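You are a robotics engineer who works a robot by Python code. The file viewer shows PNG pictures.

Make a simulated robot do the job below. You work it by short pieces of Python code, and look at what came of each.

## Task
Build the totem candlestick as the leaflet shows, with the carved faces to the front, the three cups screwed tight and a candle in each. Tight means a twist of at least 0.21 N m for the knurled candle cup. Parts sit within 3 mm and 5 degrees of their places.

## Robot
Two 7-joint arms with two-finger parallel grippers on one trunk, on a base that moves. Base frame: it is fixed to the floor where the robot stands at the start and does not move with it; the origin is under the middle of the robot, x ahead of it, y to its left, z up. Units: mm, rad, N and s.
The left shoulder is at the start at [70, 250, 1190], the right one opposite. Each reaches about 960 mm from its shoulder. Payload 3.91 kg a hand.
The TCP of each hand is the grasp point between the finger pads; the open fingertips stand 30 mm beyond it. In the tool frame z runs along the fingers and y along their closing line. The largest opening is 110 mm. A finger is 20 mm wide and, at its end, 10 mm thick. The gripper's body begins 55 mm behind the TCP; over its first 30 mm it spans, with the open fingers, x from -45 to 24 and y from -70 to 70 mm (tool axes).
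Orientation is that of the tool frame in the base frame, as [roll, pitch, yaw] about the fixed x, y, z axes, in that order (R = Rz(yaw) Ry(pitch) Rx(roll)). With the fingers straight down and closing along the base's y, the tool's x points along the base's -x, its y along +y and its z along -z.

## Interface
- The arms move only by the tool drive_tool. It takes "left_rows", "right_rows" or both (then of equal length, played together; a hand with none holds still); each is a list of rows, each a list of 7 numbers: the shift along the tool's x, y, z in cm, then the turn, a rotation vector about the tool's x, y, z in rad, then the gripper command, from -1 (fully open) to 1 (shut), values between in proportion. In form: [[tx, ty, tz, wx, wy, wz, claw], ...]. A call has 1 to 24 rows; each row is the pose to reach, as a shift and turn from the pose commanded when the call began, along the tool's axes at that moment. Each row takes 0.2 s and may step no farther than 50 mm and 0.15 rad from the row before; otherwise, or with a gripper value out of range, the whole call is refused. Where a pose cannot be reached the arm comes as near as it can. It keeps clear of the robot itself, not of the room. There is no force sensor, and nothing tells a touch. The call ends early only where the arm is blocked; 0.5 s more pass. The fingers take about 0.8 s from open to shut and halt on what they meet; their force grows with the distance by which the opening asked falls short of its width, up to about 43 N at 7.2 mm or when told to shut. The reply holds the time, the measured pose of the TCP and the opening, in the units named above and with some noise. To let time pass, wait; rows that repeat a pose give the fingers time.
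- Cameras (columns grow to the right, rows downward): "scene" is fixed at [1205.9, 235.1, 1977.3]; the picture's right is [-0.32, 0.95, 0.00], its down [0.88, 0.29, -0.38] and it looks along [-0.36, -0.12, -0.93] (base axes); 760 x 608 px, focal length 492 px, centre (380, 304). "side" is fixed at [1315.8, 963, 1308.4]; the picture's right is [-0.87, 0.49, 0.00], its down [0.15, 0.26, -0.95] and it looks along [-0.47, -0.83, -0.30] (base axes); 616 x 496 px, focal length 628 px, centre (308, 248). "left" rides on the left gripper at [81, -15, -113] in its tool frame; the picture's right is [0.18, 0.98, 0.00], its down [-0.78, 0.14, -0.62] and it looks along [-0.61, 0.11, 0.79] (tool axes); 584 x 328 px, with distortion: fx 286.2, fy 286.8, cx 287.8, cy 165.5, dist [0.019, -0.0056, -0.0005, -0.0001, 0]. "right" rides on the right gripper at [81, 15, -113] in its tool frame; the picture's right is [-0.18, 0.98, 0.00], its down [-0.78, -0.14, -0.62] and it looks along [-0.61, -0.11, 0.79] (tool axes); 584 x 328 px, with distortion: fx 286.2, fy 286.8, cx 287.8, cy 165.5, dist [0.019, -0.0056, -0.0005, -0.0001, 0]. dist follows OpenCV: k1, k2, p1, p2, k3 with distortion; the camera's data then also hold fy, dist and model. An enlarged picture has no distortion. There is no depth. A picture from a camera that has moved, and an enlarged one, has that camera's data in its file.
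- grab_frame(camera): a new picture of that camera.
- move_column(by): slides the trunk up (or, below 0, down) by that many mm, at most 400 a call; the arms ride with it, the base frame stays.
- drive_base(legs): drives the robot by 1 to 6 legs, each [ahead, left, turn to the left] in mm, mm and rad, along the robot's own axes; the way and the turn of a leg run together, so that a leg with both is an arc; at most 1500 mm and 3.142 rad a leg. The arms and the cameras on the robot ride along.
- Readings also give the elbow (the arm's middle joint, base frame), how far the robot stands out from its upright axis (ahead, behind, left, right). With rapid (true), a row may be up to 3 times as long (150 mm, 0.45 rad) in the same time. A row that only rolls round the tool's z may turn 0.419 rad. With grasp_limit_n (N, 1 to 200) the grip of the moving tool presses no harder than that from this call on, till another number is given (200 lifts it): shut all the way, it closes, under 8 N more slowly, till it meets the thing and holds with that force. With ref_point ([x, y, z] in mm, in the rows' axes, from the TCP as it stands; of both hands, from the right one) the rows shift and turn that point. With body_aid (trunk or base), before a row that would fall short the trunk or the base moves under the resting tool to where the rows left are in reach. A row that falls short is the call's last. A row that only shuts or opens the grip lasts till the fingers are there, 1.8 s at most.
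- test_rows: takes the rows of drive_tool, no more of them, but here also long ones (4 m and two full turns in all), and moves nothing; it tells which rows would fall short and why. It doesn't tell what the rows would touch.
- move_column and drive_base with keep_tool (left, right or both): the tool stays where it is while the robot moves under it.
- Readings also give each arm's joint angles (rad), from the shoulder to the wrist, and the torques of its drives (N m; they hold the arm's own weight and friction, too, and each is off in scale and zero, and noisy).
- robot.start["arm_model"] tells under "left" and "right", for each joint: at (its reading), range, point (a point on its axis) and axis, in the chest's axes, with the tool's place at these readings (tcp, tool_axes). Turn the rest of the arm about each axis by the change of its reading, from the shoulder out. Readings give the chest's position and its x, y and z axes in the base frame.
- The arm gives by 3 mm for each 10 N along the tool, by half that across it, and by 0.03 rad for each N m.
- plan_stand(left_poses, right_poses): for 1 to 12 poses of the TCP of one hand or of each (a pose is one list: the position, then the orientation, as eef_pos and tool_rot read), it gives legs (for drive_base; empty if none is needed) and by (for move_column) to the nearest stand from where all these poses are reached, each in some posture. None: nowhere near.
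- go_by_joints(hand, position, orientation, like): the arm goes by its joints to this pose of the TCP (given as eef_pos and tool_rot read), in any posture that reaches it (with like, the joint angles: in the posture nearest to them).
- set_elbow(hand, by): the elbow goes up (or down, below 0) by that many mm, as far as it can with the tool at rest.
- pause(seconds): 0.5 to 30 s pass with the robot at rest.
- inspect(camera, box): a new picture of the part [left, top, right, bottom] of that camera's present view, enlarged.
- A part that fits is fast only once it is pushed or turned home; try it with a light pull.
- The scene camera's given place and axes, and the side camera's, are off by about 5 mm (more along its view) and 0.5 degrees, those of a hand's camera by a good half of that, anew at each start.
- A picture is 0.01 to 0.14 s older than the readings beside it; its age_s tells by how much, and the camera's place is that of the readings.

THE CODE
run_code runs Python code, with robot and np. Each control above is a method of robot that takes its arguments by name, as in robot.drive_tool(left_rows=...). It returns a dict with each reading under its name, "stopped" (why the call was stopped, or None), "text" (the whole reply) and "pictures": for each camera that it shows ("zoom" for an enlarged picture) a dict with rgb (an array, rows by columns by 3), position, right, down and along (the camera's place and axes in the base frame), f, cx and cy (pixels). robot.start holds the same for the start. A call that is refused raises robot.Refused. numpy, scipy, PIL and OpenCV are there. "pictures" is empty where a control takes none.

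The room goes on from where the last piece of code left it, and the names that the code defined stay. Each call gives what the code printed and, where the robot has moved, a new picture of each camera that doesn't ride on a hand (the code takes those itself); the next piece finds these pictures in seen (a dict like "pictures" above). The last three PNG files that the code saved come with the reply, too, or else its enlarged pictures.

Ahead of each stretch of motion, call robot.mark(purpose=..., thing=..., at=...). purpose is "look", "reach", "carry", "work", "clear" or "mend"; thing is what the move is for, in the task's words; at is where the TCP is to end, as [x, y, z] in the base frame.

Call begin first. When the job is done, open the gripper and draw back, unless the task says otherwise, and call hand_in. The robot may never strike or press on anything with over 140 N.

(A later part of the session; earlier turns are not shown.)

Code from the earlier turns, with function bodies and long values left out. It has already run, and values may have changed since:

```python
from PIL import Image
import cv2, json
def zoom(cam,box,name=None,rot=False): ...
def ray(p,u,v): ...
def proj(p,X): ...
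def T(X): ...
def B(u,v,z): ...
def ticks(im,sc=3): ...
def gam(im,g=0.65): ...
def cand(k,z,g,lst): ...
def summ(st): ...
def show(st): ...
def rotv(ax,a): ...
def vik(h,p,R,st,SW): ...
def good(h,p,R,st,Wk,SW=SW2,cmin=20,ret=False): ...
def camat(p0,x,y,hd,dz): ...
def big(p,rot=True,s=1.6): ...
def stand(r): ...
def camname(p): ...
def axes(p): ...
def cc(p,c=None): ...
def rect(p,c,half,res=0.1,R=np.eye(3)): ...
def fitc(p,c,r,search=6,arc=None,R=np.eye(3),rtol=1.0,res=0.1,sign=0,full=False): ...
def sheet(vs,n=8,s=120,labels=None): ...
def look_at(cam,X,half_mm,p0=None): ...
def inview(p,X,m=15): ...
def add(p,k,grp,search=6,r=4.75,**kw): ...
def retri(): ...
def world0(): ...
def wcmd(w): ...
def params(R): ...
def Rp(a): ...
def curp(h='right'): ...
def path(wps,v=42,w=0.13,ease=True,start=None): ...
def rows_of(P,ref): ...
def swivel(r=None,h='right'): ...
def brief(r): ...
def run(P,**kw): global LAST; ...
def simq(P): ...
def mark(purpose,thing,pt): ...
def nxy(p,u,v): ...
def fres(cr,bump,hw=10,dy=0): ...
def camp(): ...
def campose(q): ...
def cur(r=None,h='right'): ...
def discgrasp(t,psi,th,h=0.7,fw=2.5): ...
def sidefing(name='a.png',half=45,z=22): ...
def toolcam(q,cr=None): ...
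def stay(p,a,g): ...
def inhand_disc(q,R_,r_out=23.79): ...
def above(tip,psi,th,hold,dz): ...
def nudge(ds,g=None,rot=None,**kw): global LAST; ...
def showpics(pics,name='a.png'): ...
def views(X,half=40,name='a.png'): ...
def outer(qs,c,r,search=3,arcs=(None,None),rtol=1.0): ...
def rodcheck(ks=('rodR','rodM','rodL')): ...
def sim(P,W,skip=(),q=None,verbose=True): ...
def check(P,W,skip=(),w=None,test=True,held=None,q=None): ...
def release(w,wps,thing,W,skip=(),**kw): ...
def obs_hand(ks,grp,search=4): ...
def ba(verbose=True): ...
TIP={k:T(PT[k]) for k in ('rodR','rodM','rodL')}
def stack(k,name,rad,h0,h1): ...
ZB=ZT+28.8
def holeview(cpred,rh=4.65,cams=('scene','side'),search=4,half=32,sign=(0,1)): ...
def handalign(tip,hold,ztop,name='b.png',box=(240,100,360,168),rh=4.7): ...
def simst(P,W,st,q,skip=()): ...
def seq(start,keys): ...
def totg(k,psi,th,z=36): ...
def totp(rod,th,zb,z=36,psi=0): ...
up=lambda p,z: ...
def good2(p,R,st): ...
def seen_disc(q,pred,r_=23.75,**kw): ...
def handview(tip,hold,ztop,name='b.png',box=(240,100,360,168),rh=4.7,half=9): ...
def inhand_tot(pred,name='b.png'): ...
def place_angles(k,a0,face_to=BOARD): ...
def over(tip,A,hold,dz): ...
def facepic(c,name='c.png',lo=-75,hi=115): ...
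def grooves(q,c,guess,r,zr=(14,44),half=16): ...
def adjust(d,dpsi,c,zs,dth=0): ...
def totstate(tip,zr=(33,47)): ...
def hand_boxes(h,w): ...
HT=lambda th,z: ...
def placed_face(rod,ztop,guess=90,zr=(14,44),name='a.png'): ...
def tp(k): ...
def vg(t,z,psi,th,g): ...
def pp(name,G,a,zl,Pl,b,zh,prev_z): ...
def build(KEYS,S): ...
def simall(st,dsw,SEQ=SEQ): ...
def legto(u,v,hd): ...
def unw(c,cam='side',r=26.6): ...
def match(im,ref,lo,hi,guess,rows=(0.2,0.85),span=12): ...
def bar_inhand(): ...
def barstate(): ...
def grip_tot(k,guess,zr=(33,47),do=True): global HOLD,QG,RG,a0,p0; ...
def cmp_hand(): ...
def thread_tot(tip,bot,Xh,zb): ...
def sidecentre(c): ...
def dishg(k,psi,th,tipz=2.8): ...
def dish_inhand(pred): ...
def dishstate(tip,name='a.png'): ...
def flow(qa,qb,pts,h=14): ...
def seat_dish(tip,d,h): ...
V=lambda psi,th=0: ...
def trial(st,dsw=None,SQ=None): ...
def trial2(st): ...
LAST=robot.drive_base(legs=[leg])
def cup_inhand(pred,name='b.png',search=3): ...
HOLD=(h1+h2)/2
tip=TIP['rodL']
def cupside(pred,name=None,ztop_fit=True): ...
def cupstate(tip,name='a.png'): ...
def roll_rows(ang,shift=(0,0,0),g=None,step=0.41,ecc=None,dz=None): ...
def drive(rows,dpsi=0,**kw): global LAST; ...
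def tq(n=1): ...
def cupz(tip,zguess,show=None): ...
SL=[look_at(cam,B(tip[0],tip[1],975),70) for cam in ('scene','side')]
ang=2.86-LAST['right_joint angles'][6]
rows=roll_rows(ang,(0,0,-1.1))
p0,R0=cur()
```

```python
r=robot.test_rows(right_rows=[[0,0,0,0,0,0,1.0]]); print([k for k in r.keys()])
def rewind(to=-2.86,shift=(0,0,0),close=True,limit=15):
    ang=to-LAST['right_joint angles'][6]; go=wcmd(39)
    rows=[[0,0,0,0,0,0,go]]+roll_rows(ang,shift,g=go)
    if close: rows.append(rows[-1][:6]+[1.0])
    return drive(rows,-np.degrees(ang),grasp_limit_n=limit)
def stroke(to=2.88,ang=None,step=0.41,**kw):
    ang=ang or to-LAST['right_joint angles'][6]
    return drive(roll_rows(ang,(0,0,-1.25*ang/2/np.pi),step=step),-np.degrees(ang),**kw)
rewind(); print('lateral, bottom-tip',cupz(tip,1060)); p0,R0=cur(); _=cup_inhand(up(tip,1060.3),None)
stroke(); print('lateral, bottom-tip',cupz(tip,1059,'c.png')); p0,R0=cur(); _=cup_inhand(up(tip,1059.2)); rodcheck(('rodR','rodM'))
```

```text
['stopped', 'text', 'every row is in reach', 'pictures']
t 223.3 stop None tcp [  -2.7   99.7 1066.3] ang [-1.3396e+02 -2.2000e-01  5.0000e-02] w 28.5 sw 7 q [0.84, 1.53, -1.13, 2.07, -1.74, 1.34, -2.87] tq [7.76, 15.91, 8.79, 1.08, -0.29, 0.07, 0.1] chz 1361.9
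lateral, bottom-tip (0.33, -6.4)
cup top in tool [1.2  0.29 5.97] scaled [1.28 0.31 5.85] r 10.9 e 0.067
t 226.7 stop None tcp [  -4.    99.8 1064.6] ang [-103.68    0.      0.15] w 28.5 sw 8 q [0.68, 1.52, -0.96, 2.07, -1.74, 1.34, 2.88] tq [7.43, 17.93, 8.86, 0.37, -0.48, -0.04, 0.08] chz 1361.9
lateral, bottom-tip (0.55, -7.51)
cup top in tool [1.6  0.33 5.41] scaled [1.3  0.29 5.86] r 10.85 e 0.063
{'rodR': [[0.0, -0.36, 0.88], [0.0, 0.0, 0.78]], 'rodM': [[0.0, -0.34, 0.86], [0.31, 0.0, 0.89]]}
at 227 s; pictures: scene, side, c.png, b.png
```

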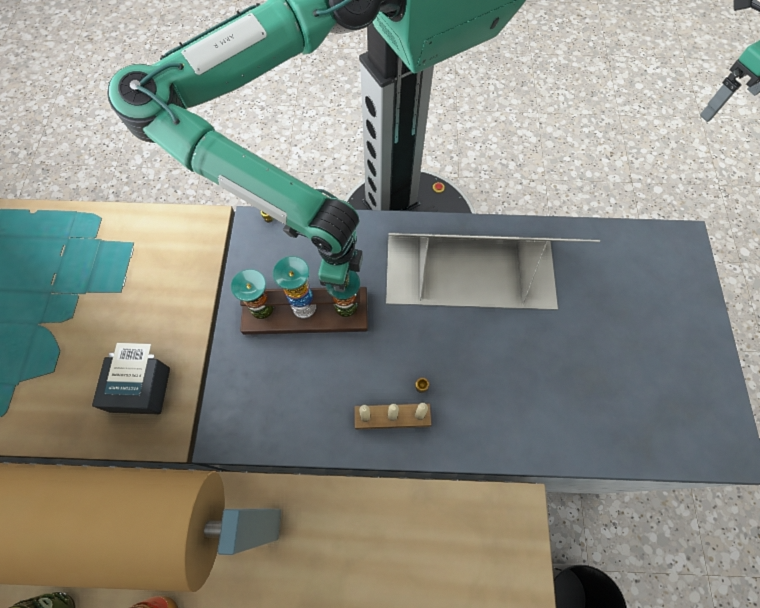

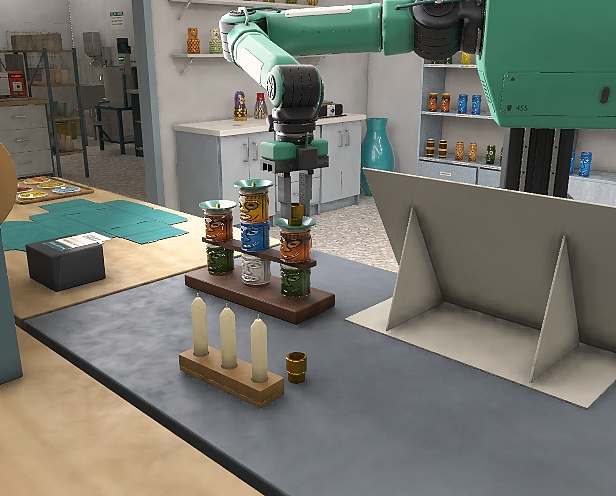

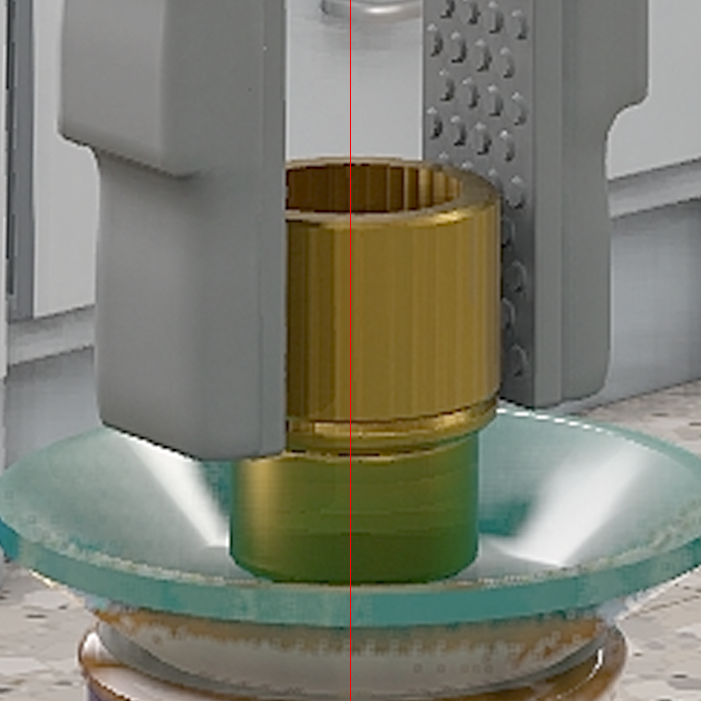

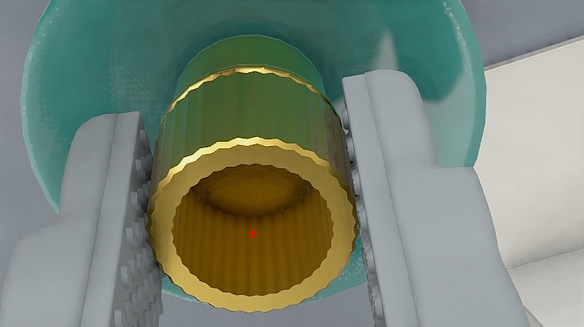

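```python
rewind(shift=(0.4,-0.2,0)); print('lateral, bottom-tip',cupz(tip,1059)); _,_,QA=cup_inhand(up(tip,1059.2),None)
stroke(); print('lateral, bottom-tip',cupz(tip,1058,'c.png')); _,_,QB=cup_inhand(up(tip,1058.1),None); rodcheck(('rodR','rodM'))
Image.fromarray(np.hstack([gam(QA['rgb']),gam(QB['rgb'])])).save('b.png')
```

```text
t 231.8 stop None tcp [  -3.9   99.6 1064.4] ang [-1.3474e+02 -2.7000e-01 -1.0000e-02] w 28.5 sw 7 q [0.61, 1.52, -0.89, 2.07, -1.74, 1.34, -2.86] tq [7.09, 20.56, 8.19, 0.42, -0.43, 0.34, 0.06] chz 1362.5
lateral, bottom-tip (0.34, -7.53)
cup top in tool [1.9  0.37 5.18] scaled [1.63 0.33 5.57] r 10.85 e 0.067
t 235.3 stop None tcp [  -2.5   99.9 1063.5] ang [-103.93   -0.35    0.12] w 28.5 sw 7 q [0.53, 1.52, -0.82, 2.06, -1.75, 1.34, 2.88] tq [7.13, 21.83, 8.8, 0.06, -0.77, 0.55, 0.11] chz 1364.9
lateral, bottom-tip (0.31, -8.67)
cup top in tool [1.63 0.32 5.4 ] scaled [1.56 0.31 5.5 ] r 10.88 e 0.067
{'rodR': [[0.0, -0.36, 0.88], [0.0, 0.0, 0.78]], 'rodM': [[0.0, -0.34, 0.86], [0.31, 0.0, 0.89]]}
at 235 s; pictures: scene, side, c.png, b.png
```

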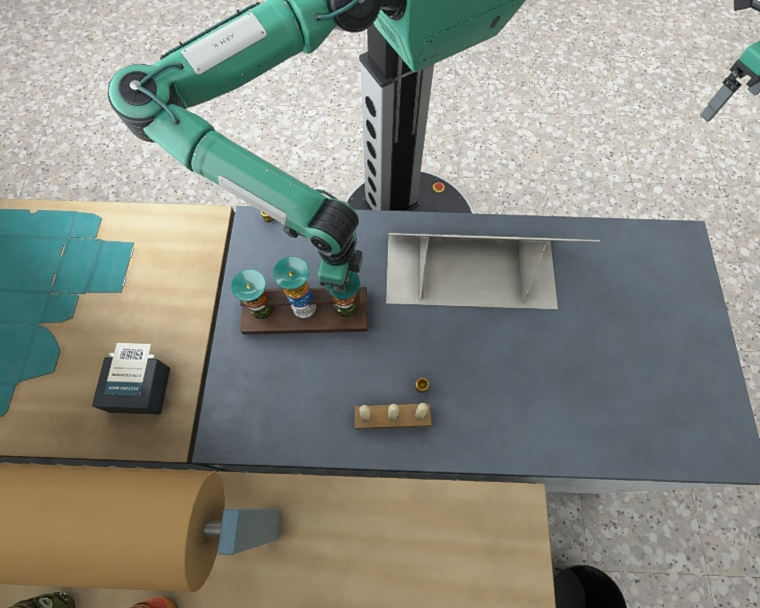

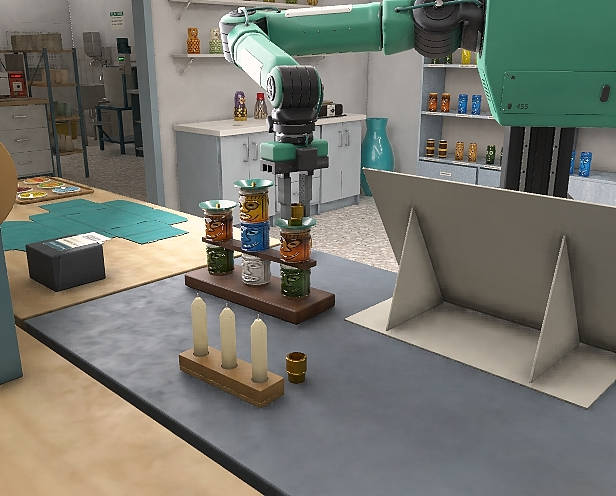

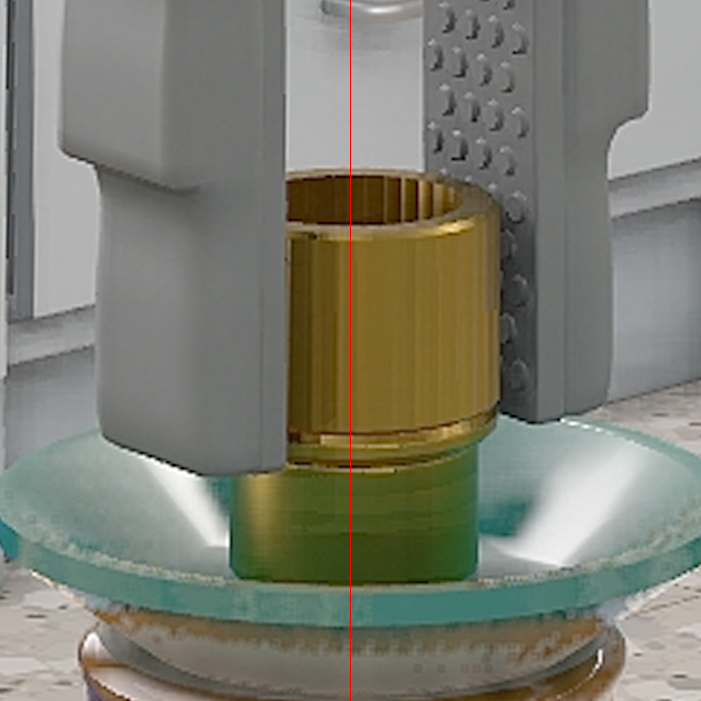

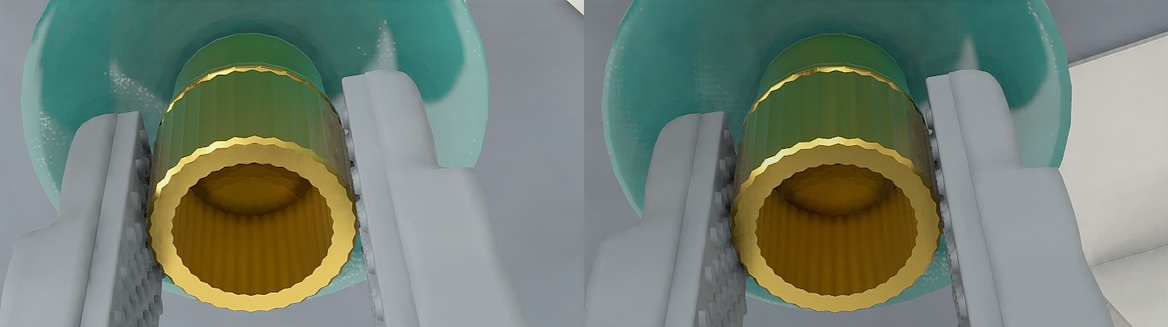

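```python
def knurl(q,c,N=None):
    """phase (deg) of the scallops of the bore's mouth, in the tool frame"""
    tc=toolcam(q); a=np.linspace(0,2*np.pi,720,endpoint=False); rr=np.arange(10.0,11.9,0.03)
    X=c+np.stack([rr[None]*np.cos(a)[:,None],rr[None]*np.sin(a)[:,None],0*a[:,None]*rr[None]],-1)
    uv=proj(tc,X).astype(np.float32); im=cv2.remap(q['rgb'],uv[...,0],uv[...,1],cv2.INTER_CUBIC).astype(float).sum(-1)
    lo=im[:,:8].mean(1,keepdims=True); hi=im[:,-8:].mean(1,keepdims=True); s=np.clip((im-lo)/np.maximum(hi-lo,20),0,1).sum(1)
    F=np.fft.rfft(s-s.mean()); N=N or int(np.argmax(np.abs(F[16:60]))+16); return N,round(float(-np.degrees(np.angle(F[N]))/N),2),round(float(np.abs(F[N])/360*0.03),3)
print(knurl(QA,np.array([1.9,0.37,5.18])),knurl(QB,np.array([1.63,0.32,5.4])))
NK=knurl(QB,np.array([1.63,0.32,5.4]))[0]
def cupread(tip,z):
    p0,R0=cur(); q=zoom('right',[225,85,385,175]); f=fitc(toolcam(q),R0.T@(up(tip,z)-p0),10.9,3,R=R0.T,rtol=0.8,sign=1)
    k=knurl(q,f['X'],NK); print('   j7',LAST['right_joint angles'][6],'tq7',LAST['right_joint torques'][6],'knurl',k,'cup',f['X'].round(2),'side',cupz(tip,z)); return k[1],q
rewind(to=-0.9); k0,QA=cupread(tip,1058)
for a in (0.8,0.4,0.4,0.4,0.4):
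    stroke(ang=a); k,QB=cupread(tip,1058)
    slip=(k-k0+180/NK)%(360/NK)-180/NK
    if LAST['right_joint torques'][6]>0.2 or abs(slip)>0.8: break
Image.fromarray(np.hstack([gam(QA['rgb']),gam(QB['rgb'])])).save('b.png'); rodcheck(('rodR','rodM'))
```

```text
(36, -4.59, 0.101) (36, -4.73, 0.103)
t 239.2 stop None tcp [  -3.2   97.9 1063.4] ang [ 1.1336e+02  2.5000e-01 -9.0000e-02] w 28.4 sw 7 q [0.52, 1.52, -0.8, 2.06, -1.75, 1.34, -0.91] tq [7.5, 19.77, 8.56, 0.83, -0.1, 0.0, 0.03] chz 1365.7
   j7 -0.911 tq7 0.03 knurl (36, 2.65, 0.106) cup [1.88 0.34 5.4 ] side (3.32, -8.75)
t 240.1 stop None tcp [  -3.9   98.6 1064.2] ang [67.06  0.25 -0.1 ] w 28.4 sw 6 q [0.5, 1.51, -0.78, 2.06, -1.76, 1.34, -0.1] tq [7.31, 20.82, 9.18, 0.93, -0.58, -0.36, 0.09] chz 1365.7
   j7 -0.101 tq7 0.09 knurl (36, 2.7, 0.099) cup [1.28 0.26 6.25] side (0.41, -8.83)
t 240.7 stop None tcp [  -4.5   99.  1063.1] ang [44.3   0.17 -0.12] w 28.4 sw 7 q [0.49, 1.51, -0.77, 2.07, -1.76, 1.35, 0.3] tq [7.38, 20.31, 9.08, 0.69, -0.62, -0.18, 0.1] chz 1365.7
   j7 0.298 tq7 0.1 knurl (36, 2.71, 0.103) cup [2.06 0.36 5.12] side (0.3, -8.91)
t 241.2 stop None tcp [  -4.5   99.2 1063.6] ang [21.42  0.2  -0.04] w 28.4 sw 6 q [0.48, 1.51, -0.76, 2.07, -1.76, 1.35, 0.7] tq [7.62, 20.58, 9.35, 0.45, -0.76, -0.21, 0.05] chz 1365.7
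   j7 0.698 tq7 0.05 knurl (36, 2.55, 0.105) cup [1.69 0.31 5.64] side (0.3, -9.0)
t 241.9 stop None tcp [  -4.7   99.4 1063.2] ang [-1.75  0.11  0.1 ] w 28.4 sw 6 q [0.48, 1.51, -0.76, 2.06, -1.76, 1.35, 1.1] tq [8.33, 20.93, 9.94, -0.35, -0.99, -0.67, 0.11] chz 1365.3
   j7 1.101 tq7 0.11 knurl (36, 2.68, 0.104) cup [1.9  0.29 5.24] side (-3.17, -9.02)
t 242.5 stop None tcp [  -3.6   99.9 1063.1] ang [-24.62   0.03   0.11] w 28.4 sw 7 q [0.47, 1.51, -0.75, 2.06, -1.76, 1.35, 1.5] tq [7.18, 21.75, 8.77, -0.02, -0.78, 0.5, 0.1] chz 1365.6
   j7 1.497 tq7 0.1 knurl (36, 2.76, 0.105) cup [1.96 0.3  5.11] side (-2.24, -9.39)
{'rodR': [[0.0, -0.36, 0.88], [0.0, 0.0, 0.78]], 'rodM': [[0.0, -0.34, 0.84], [0.31, 0.0, 0.88]]}
at 242 s; pictures: scene, side, b.png
```

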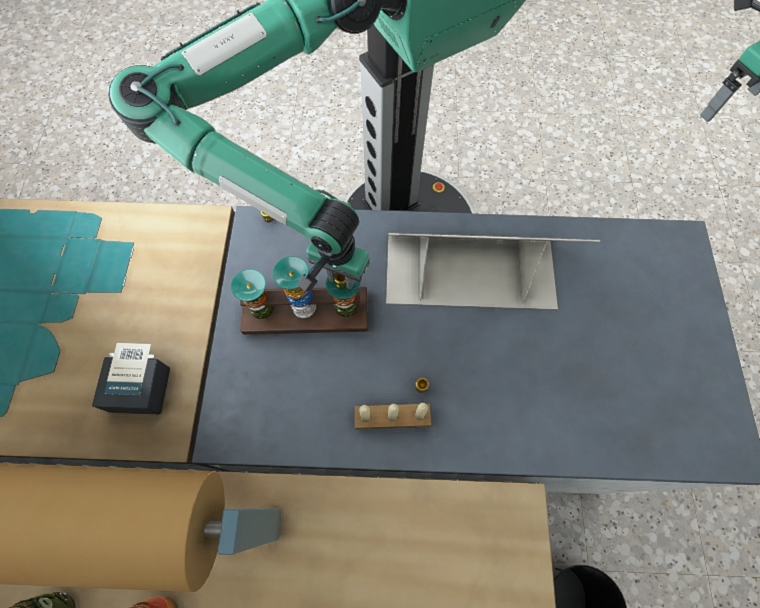

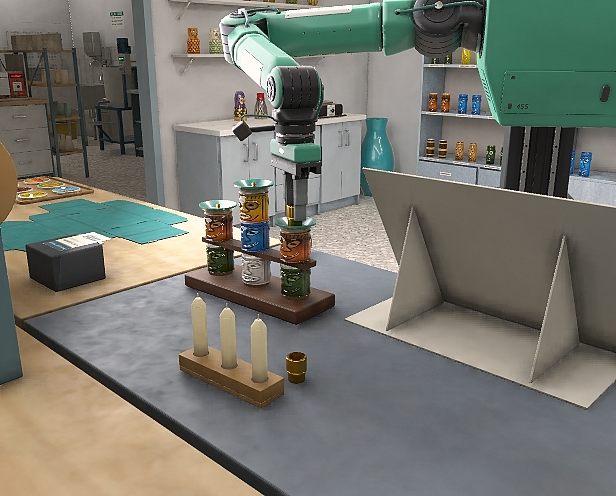

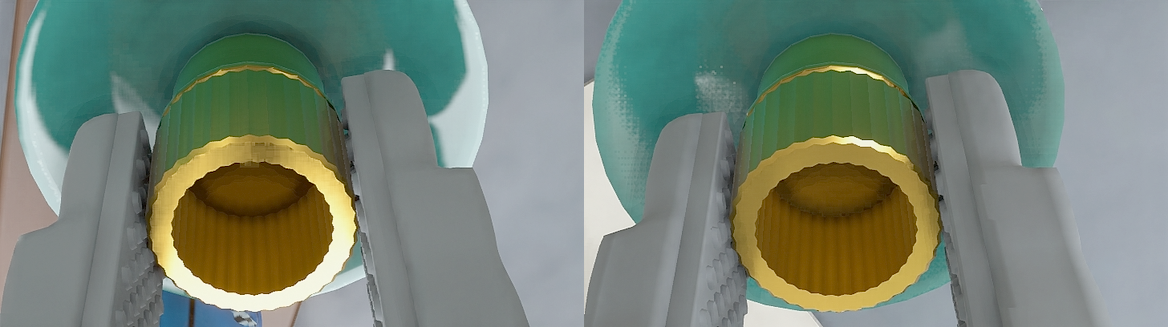

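```python
for a in (0.4,0.35,0.35,0.3):
    stroke(ang=a); k,QB=cupread(tip,1057.5)
    slip=(k-k0+180/NK)%(360/NK)-180/NK
    if LAST['right_joint torques'][6]>0.2 or abs(slip)>0.8: break
Image.fromarray(np.hstack([gam(QA['rgb']),gam(QB['rgb'])])).save('b.png'); rodcheck(('rodR','rodM')); print(cupz(tip,1057.5,'c.png'))
q=look_at('side',B(tip[0],tip[1],975),70); Image.fromarray(np.hstack([SL[1]['rgb'],q['rgb']])).save('a.png')
```

```text
t 243.1 stop None tcp [  -3.4  100.2 1063.1] ang [-47.25  -0.27   0.15] w 28.4 sw 6 q [0.46, 1.51, -0.74, 2.06, -1.75, 1.35, 1.89] tq [7.43, 22.93, 9.04, -0.54, -0.97, 0.03, 0.04] chz 1365.6
   j7 1.892 tq7 0.04 knurl (36, 2.77, 0.103) cup [1.53 0.26 5.64] side (-3.24, -9.34)
t 243.6 stop None tcp [  -3.5  100.1 1062.8] ang [-67.39  -0.25   0.08] w 28.4 sw 7 q [0.45, 1.51, -0.73, 2.06, -1.75, 1.35, 2.24] tq [7.26, 22.29, 8.9, -0.07, -0.69, 0.35, 0.13] chz 1365.6
   j7 2.243 tq7 0.13 knurl (36, 2.8, 0.099) cup [1.71 0.29 5.33] side (3.42, -9.54)
t 244.3 stop None tcp [  -3.3  100.  1062.6] ang [-87.51  -0.29   0.15] w 28.4 sw 6 q [0.44, 1.51, -0.72, 2.06, -1.76, 1.35, 2.6] tq [7.28, 22.24, 9.08, -0.14, -0.73, 0.41, 0.11] chz 1365.6
   j7 2.595 tq7 0.11 knurl (36, 2.78, 0.094) cup [1.85 0.32 5.11] side (3.67, -9.31)
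t 245.0 stop None tcp [  -3.1  100.1 1063.1] ang [-104.57   -0.24    0.12] w 28.4 sw 6 q [0.44, 1.51, -0.72, 2.06, -1.76, 1.35, 2.89] tq [7.05, 22.62, 8.67, 0.12, -0.61, 0.22, 0.11] chz 1365.6
   j7 2.894 tq7 0.11 knurl (36, 2.78, 0.105) cup [1.52 0.27 5.59] side (0.21, -9.45)
{'rodR': [[0.0, -0.36, 0.89], [0.0, 0.0, 0.78]], 'rodM': [[0.0, -0.34, 0.87], [0.31, 0.0, 0.88]]}
(0.24, -9.46)
at 245 s; pictures: scene, side, b.png, c.png, a.png
```

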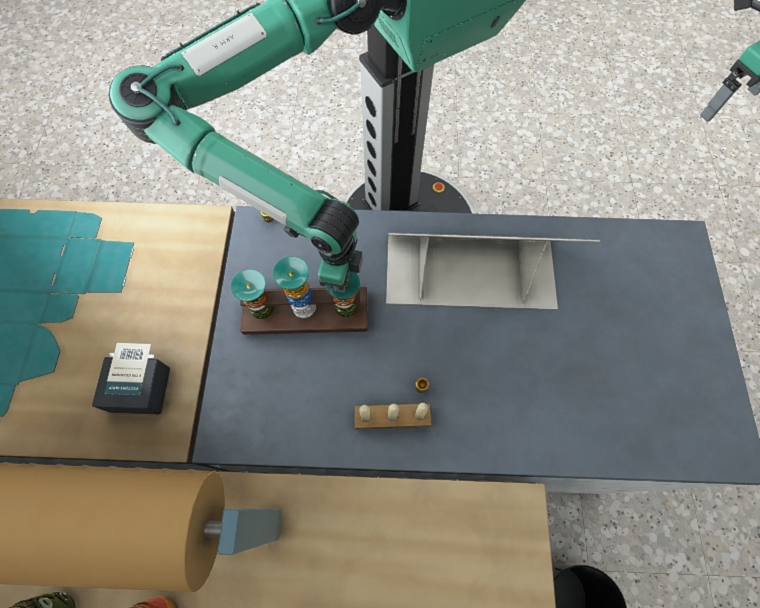

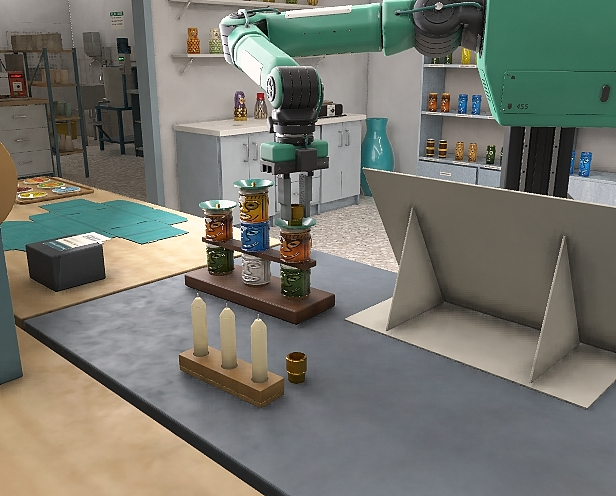

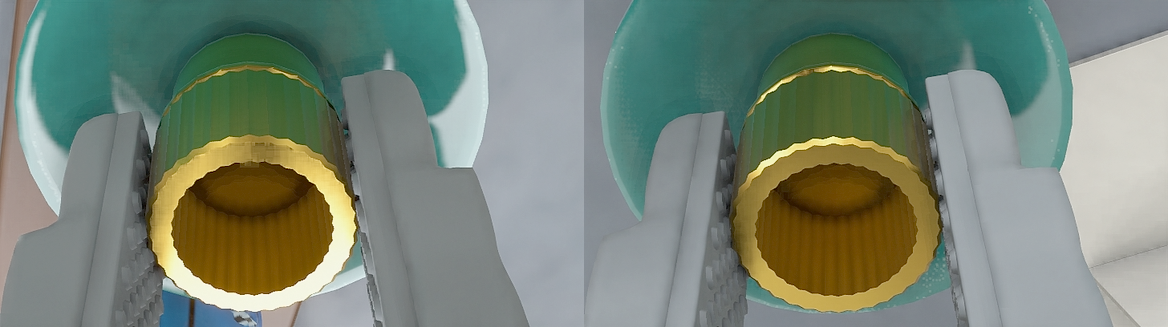

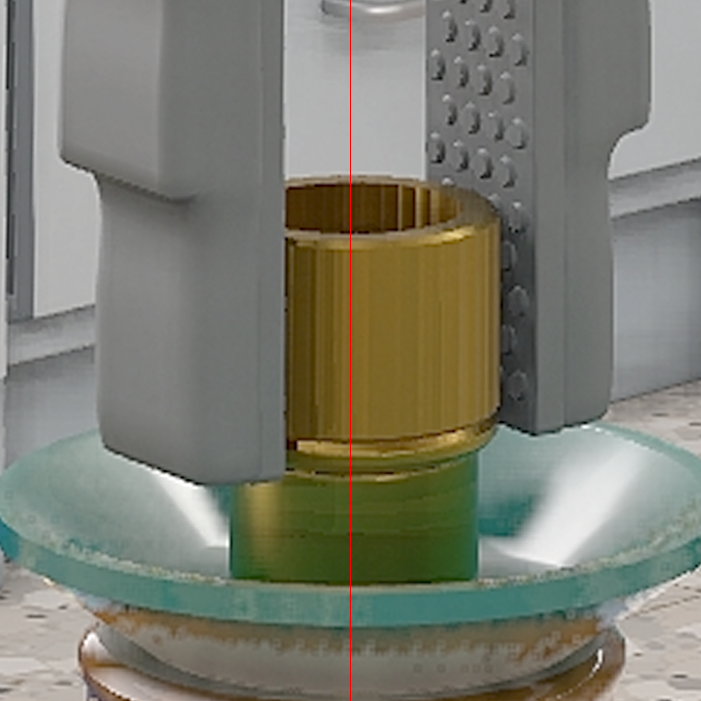

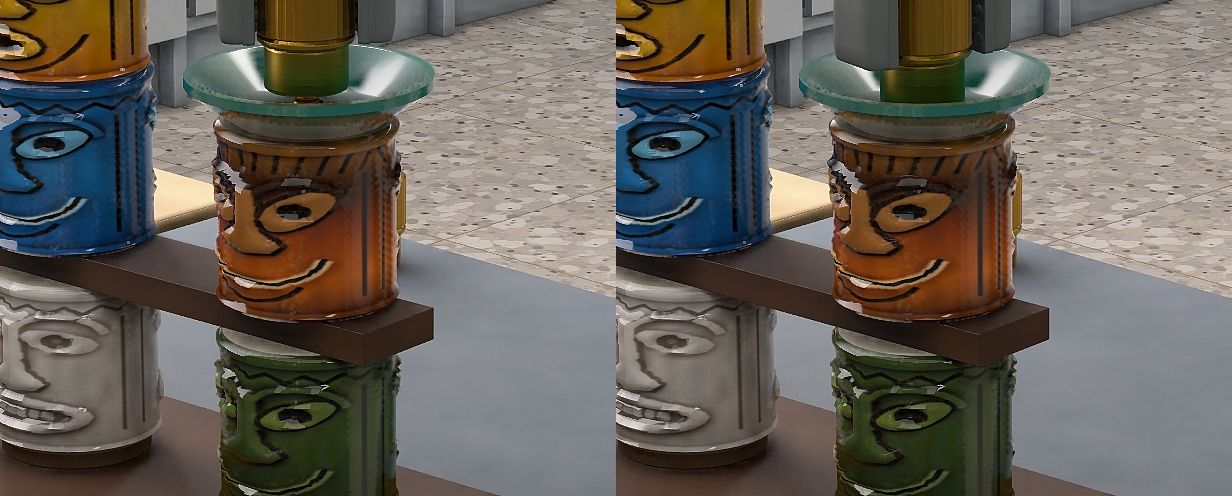

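```python
for k,zb in (('rodR',126),('rodM',181),('rodL',126)):
    t=TIP[k]; pr=up(t,ZB+zb+14)
    qs=look_at('scene',B(*pr),45); fs=fitc(cc(qs),B(*pr),37,2,rtol=0.8)
    qd=look_at('side',B(*pr),45); qc=cc(qd); c=T(fs['X']); cp=T(qc['position']); az=np.arctan2(cp[1]-c[1],cp[0]-c[0])
    Rv=np.stack([B(-np.sin(az),np.cos(az),0)-B(0,0,0),[0,0,-1.],[0,0,0]],1)
    # front of the rim: brightness along the vertical through the nearest point
    P0=np.array([c[0]+37*np.cos(az),c[1]+37*np.sin(az),0]); zz=np.arange(pr[2]+3,pr[2]-6,-0.25)
    col=np.array([cv2.getRectSubPix(qd['rgb'],(9,1),tuple(map(float,proj(qc,B(P0[0],P0[1],z))))).mean((0,1)) for z in zz])
    gr=np.linalg.norm(np.diff(col,axis=0),axis=1); print(k,(c-t)[:2].round(2),'nominal rim',pr[2],[(round(float(zz[i]-0.125-pr[2]),2),int(gr[i])) for i in np.argsort(-gr)[:6]])
im,az=cupside(up(TIP['rodR'],1050)); Image.fromarray(im).save('a.png')
q=zoom('right',[235,80,355,147]); Image.fromarray(gam(q['rgb'])).save('b.png')
```

```text
rodR [-0.1   0.11] nominal rim 1029.8 [(-0.88, 158), (-0.12, 119), (2.38, 106), (2.12, 96), (-0.38, 93), (0.12, 89)]
rodM [ 0.14 -0.45] nominal rim 1084.8 [(-0.88, 156), (-0.38, 143), (0.38, 131), (2.38, 107), (-0.12, 95), (1.12, 91)]
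rodL [1.84 1.38] nominal rim 1029.8 [(0.38, 123), (-3.38, 40), (-3.62, 23), (0.62, 22), (-0.62, 20), (-0.38, 19)]
at 245 s; pictures: a.png, b.png
```

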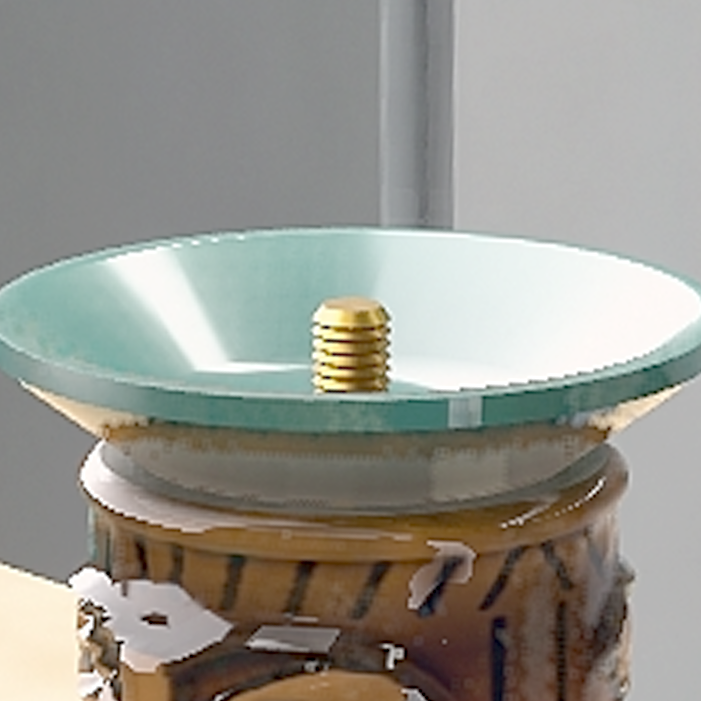

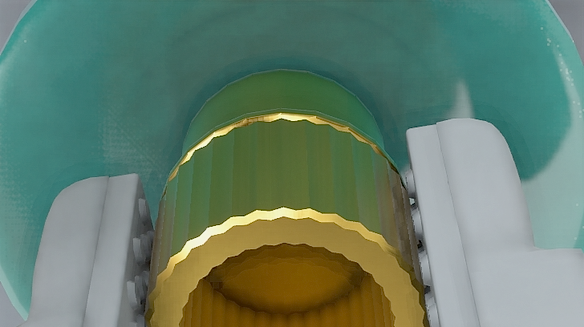

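```python
rewind(to=-2.4); k0,QA=cupread(tip,1057.3)
for a in (0.8,)*6:
    stroke(ang=a); k,QB=cupread(tip,1057)
    slip=(k-k0+180/NK)%(360/NK)-180/NK
    if LAST['right_joint torques'][6]>0.2 or abs(slip)>0.8: break
Image.fromarray(np.hstack([gam(QA['rgb']),gam(QB['rgb'])])).save('b.png'); rodcheck(('rodR','rodM')); print(cupz(tip,1057,'c.png'))
q=look_at('side',B(tip[0],tip[1],975),70); Image.fromarray(np.hstack([SL[1]['rgb'],q['rgb']])).save('a.png')
```

```text
t 249.5 stop None tcp [  -2.5   99.2 1062.8] ang [-1.6114e+02 -1.7000e-01 -1.3000e-01] w 28.1 sw 7 q [0.48, 1.5, -0.77, 2.06, -1.77, 1.34, -2.4] tq [7.72, 20.51, 8.75, 1.02, -0.37, 0.0, 0.08] chz 1371.1
   j7 -2.402 tq7 0.08 knurl (36, -3.47, 0.105) cup [1.64 0.34 5.52] side (0.15, -9.45)
t 250.3 stop None tcp [  -2.9   98.  1062.1] ang [ 1.5293e+02 -6.0000e-02 -1.1000e-01] w 28.0 sw 6 q [0.46, 1.5, -0.76, 2.06, -1.77, 1.34, -1.6] tq [7.51, 20.06, 8.96, 0.35, -0.42, -0.54, 0.08] chz 1371.1
   j7 -1.599 tq7 0.08 knurl (36, -3.49, 0.1) cup [1.93 0.37 5.13] side (-1.98, -9.99)
t 251.2 stop None tcp [  -3.2   98.2 1062.5] ang [106.7    0.13  -0.13] w 28.0 sw 6 q [0.45, 1.5, -0.74, 2.06, -1.77, 1.34, -0.8] tq [7.86, 21.47, 9.37, 0.99, -0.46, -0.74, 0.1] chz 1371.0
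   j7 -0.796 tq7 0.1 knurl (36, -3.37, 0.106) cup [1.71 0.33 5.52] side (3.02, -9.98)
t 252.0 stop None tcp [  -4.1   98.6 1063.1] ang [61.11  0.08 -0.12] w 28.0 sw 7 q [0.43, 1.5, -0.72, 2.06, -1.77, 1.34, 0.0] tq [7.43, 21.5, 9.05, 1.05, -0.48, -0.51, 0.07] chz 1371.1
   j7 0.003 tq7 0.07 knurl (36, -3.14, 0.098) cup [1.29 0.27 6.11] side (0.38, -9.92)
t 252.8 stop None tcp [  -3.7   99.  1061.8] ang [15.49  0.18 -0.1 ] w 28.0 sw 7 q [0.42, 1.5, -0.7, 2.06, -1.77, 1.35, 0.8] tq [7.76, 21.12, 9.28, 0.69, -0.56, -0.45, 0.07] chz 1371.1
   j7 0.801 tq7 0.07 knurl (36, -3.41, 0.102) cup [2.19 0.4  4.81] side (0.16, -10.08)
t 253.6 stop None tcp [  -3.2   99.7 1060.4] ang [-30.27  -0.05   0.07] w 28.0 sw 6 q [0.4, 1.49, -0.68, 2.06, -1.77, 1.35, 1.6] tq [7.83, 21.28, 9.62, -0.1, -0.79, -0.53, 0.2] chz 1371.1
   j7 1.595 tq7 0.2 knurl (36, -3.66, 0.102) cup [3.08 0.52 3.35] side (-2.62, -10.56)
t 254.4 stop None tcp [  -3.2   99.5 1060.8] ang [-7.637e+01 -1.900e-01 -3.000e-02] w 28.1 sw 6 q [0.38, 1.5, -0.67, 2.06, -1.77, 1.35, 2.4] tq [7.25, 22.58, 8.93, 0.25, -0.71, 0.27, 0.22] chz 1371.1
   j7 2.4 tq7 0.22 knurl (36, -4.52, 0.093) cup [2.52 0.51 3.83] side (2.75, -10.55)
{'rodR': [[0.0, -0.36, 0.86], [0.0, 0.0, 0.79]], 'rodM': [[0.0, -0.34, 0.87], [0.31, 0.0, 0.89]]}
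(2.28, -10.58)
at 254 s; pictures: scene, side, b.png, c.png, a.png
```

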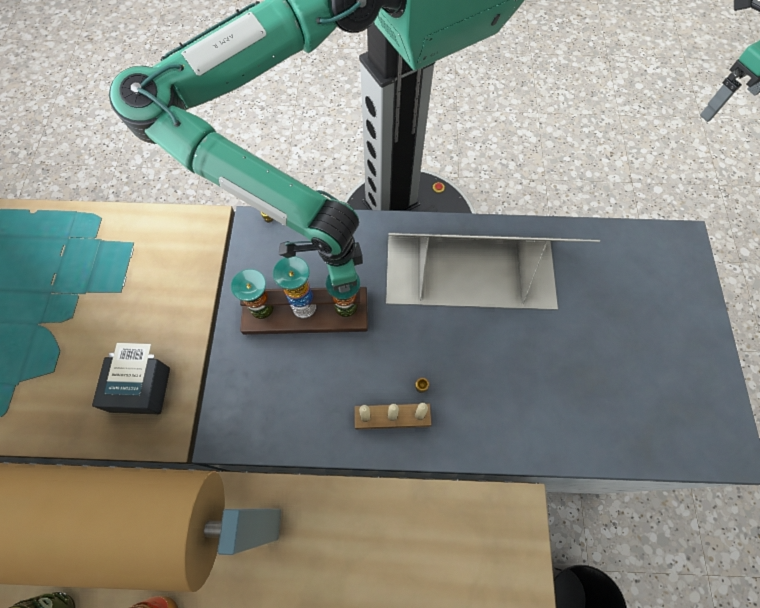

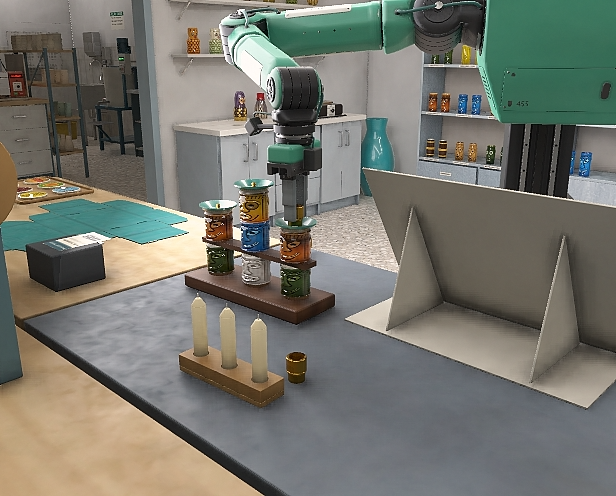

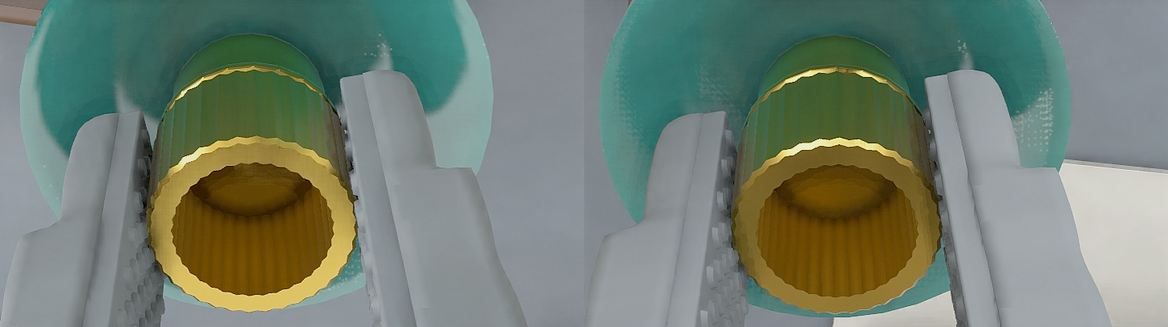

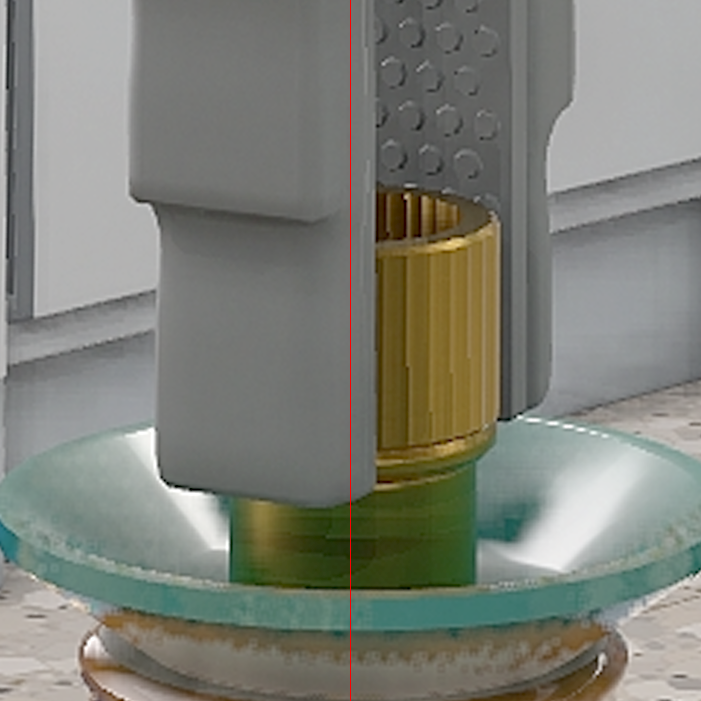

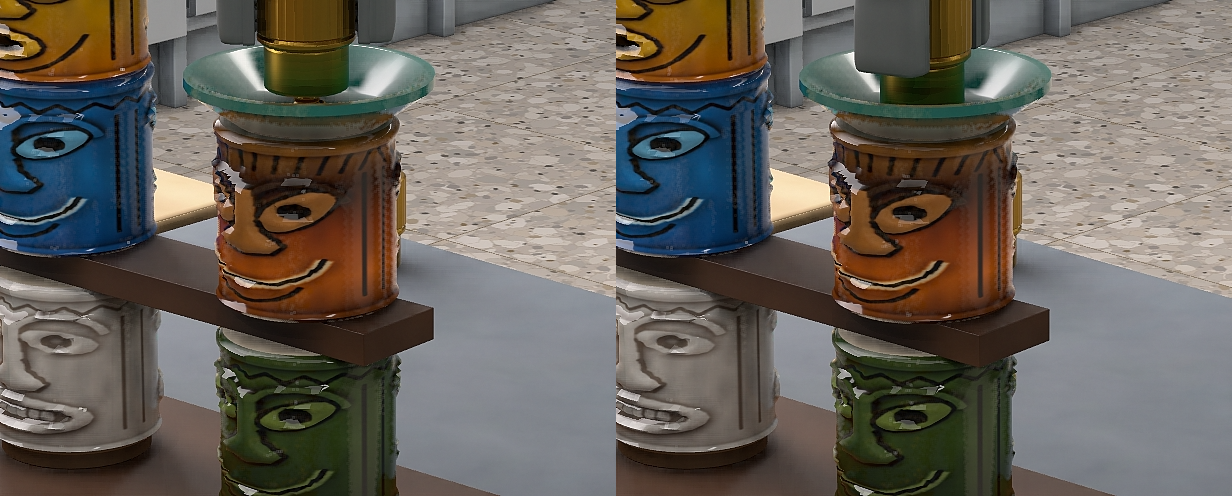

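```python
for a in (0.25,0.25):
    drive(roll_rows(a,step=0.25),-np.degrees(a),grasp_limit_n=28); k,QB=cupread(tip,1056.5)
    if LAST['right_joint torques'][6]>0.42: break
rodcheck(('rodR','rodM')); print(cupz(tip,1057,'c.png'))
q=look_at('side',B(tip[0],tip[1],975),70); Image.fromarray(np.hstack([SL[1]['rgb'],q['rgb']])).save('a.png')
```

```text
t 255.0 stop None tcp [  -3.    99.4 1060.5] ang [-9.03e+01 -1.90e-01  1.00e-02] w 27.8 sw 6 q [0.38, 1.5, -0.66, 2.06, -1.77, 1.35, 2.64] tq [7.07, 23.28, 8.75, 0.03, -0.46, 0.26, 0.21] chz 1371.1
   j7 2.641 tq7 0.21 knurl (36, -4.6, 0.09) cup [2.42 0.46 3.95] side (3.15, -10.35)
t 255.6 stop None tcp [  -3.3   99.  1060.7] ang [-104.47   -0.22    0.  ] w 27.8 sw 6 q [0.37, 1.5, -0.66, 2.06, -1.77, 1.35, 2.89] tq [6.68, 23.1, 8.48, 0.27, -0.44, 0.38, 0.25] chz 1371.1
   j7 2.89 tq7 0.25 knurl (36, -4.68, 0.099) cup [2.26 0.44 4.18] side (0.13, -10.42)
{'rodR': [[0.0, -0.36, 0.86], [0.0, 0.0, 0.79]], 'rodM': [[0.0, -0.34, 0.87], [0.31, 0.0, 0.88]]}
(0.09, -10.43)
at 256 s; pictures: scene, side, c.png, a.png
```

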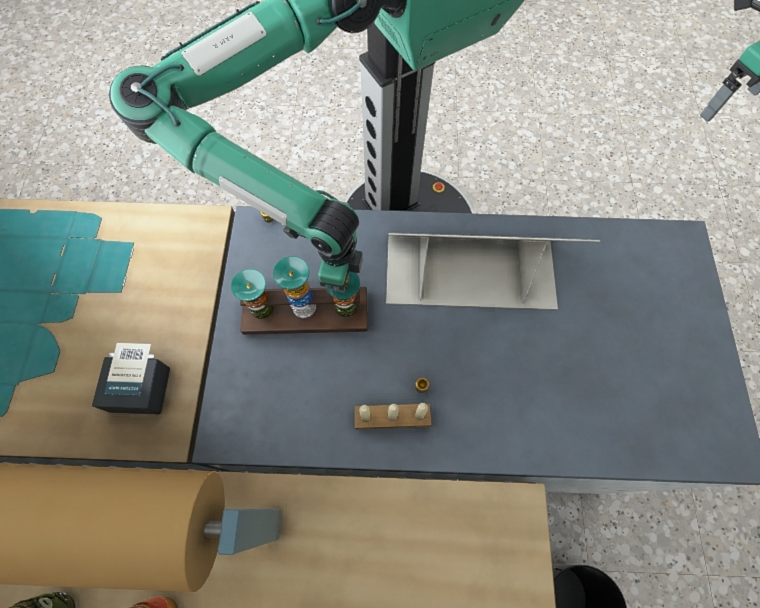

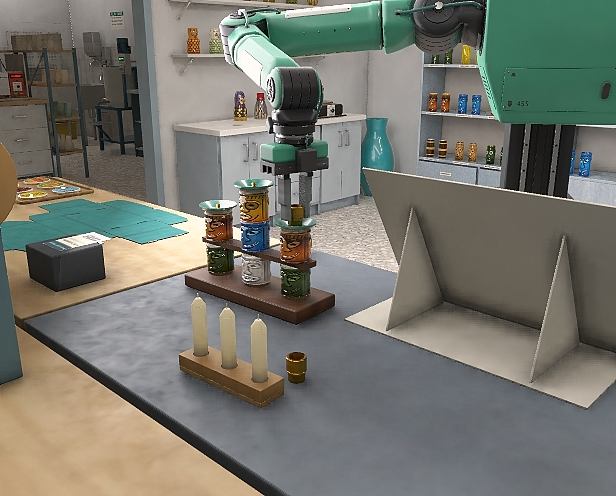

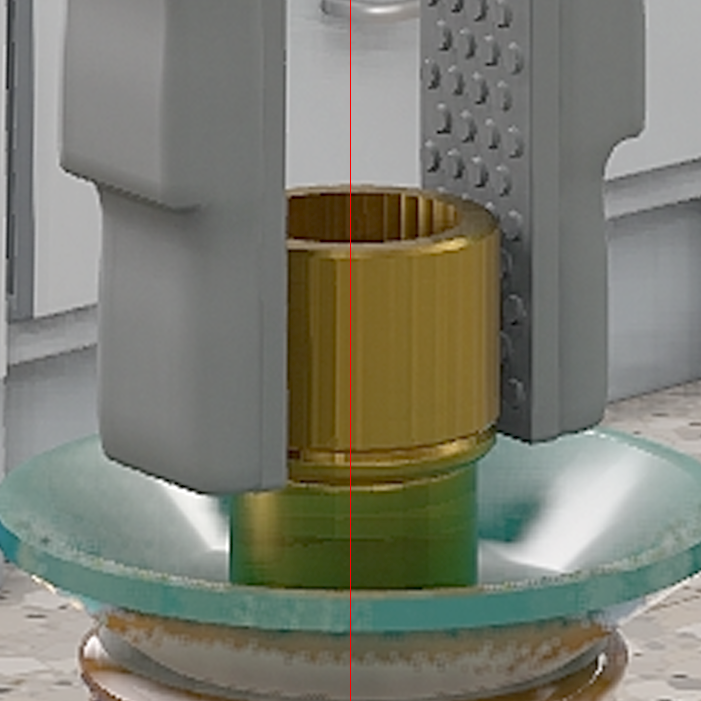

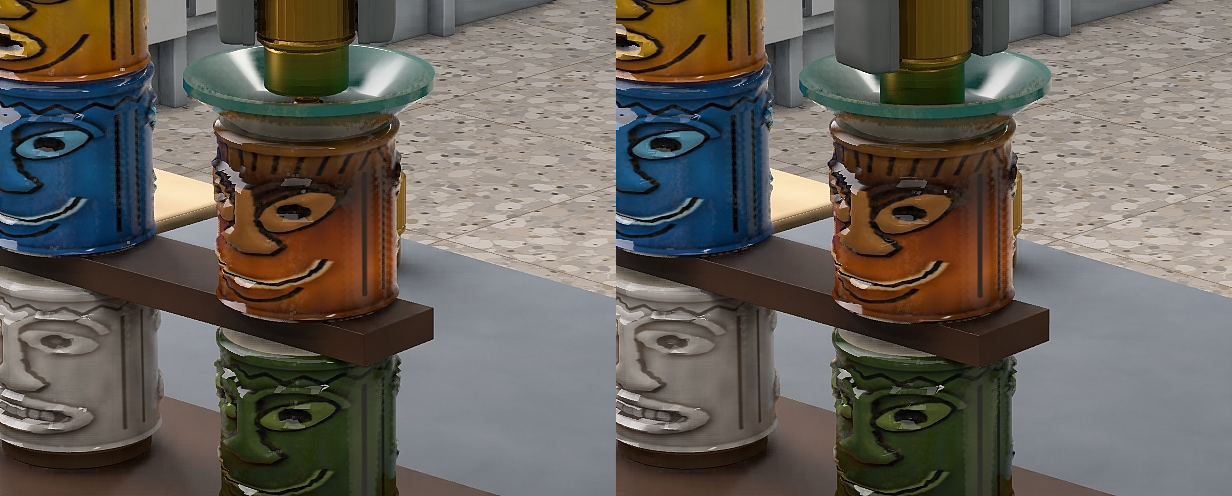

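```python
def faceshift(tip,ref,zs=(990,925)):
    """sideways shift (mm) of the totems' carvings in the side picture since ref"""
    q=look_at('side',B(tip[0],tip[1],975),70) if tip[2]<1050 else look_at('side',B(tip[0],tip[1],990),95); pts=[tuple(np.round(proj(cc(ref),B(tip[0]+22,tip[1]+14,z))).astype(int)) for z in zs]
    sc=((B(*tip)-q['position'])@q['along'])/q['f']; return [(round(float(a*sc),2),round(float(b*sc),2),c) for a,b,c in flow(ref,q,pts,h=26)]
rewind(to=-2.6,shift=(0,0,0.5),limit=28); k0,QA=cupread(tip,1056.3)
TQ=[]
for a in (0.8,0.6,0.6,0.5,0.5,0.5,0.5,0.5,0.5):
    stroke(ang=a); k,QB=cupread(tip,1056); fs=faceshift(tip,SL[1]); print('   faces',fs); TQ.append(LAST['right_joint torques'][6])
    slip=(k-k0+180/NK)%(360/NK)-180/NK
    if TQ[-1]>0.39 or abs(slip)>2 or max(abs(f[0]) for f in fs)>0.5: break
rodcheck(('rodR','rodM')); print(TQ,cupz(tip,1056,'c.png'))
q=look_at('side',B(tip[0],tip[1],975),70); Image.fromarray(np.hstack([SL[1]['rgb'],q['rgb']])).save('a.png')
```

```text
t 259.9 stop None tcp [  -2.5   99.7 1061.2] ang [-1.5042e+02  1.0000e-02 -1.0000e-02] w 28.1 sw 6 q [0.41, 1.5, -0.7, 2.06, -1.77, 1.35, -2.59] tq [7.52, 21.74, 8.72, 1.28, -0.36, -0.53, 0.21] chz 1371.1
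   j7 -2.59 tq7 0.21 knurl (36, -0.39, 0.102) cup [1.96 0.4  4.92] side (0.26, -10.4)
t 260.8 stop None tcp [  -2.5   98.7 1062.2] ang [1.6423e+02 1.0000e-02 1.2000e-01] w 28.4 sw 6 q [0.39, 1.49, -0.68, 2.06, -1.77, 1.36, -1.8] tq [7.09, 21.31, 8.31, 0.7, 0.1, -0.31, 0.26] chz 1371.1
   j7 -1.799 tq7 0.26 knurl (36, 3.27, 0.104) cup [0.95 0.32 6.2 ] side (-2.01, -10.6)
   faces [(-0.22, 0.51, 0.97), (-0.15, 0.22, 0.97)]
{'rodR': [[0.0, -0.36, 0.86], [0.0, 0.0, 0.79]], 'rodM': [[0.0, -0.34, 0.85], [0.31, 0.0, 0.88]]}
[0.26] (-2.01, -10.6)
at 261 s; pictures: scene, side, c.png, a.png
```

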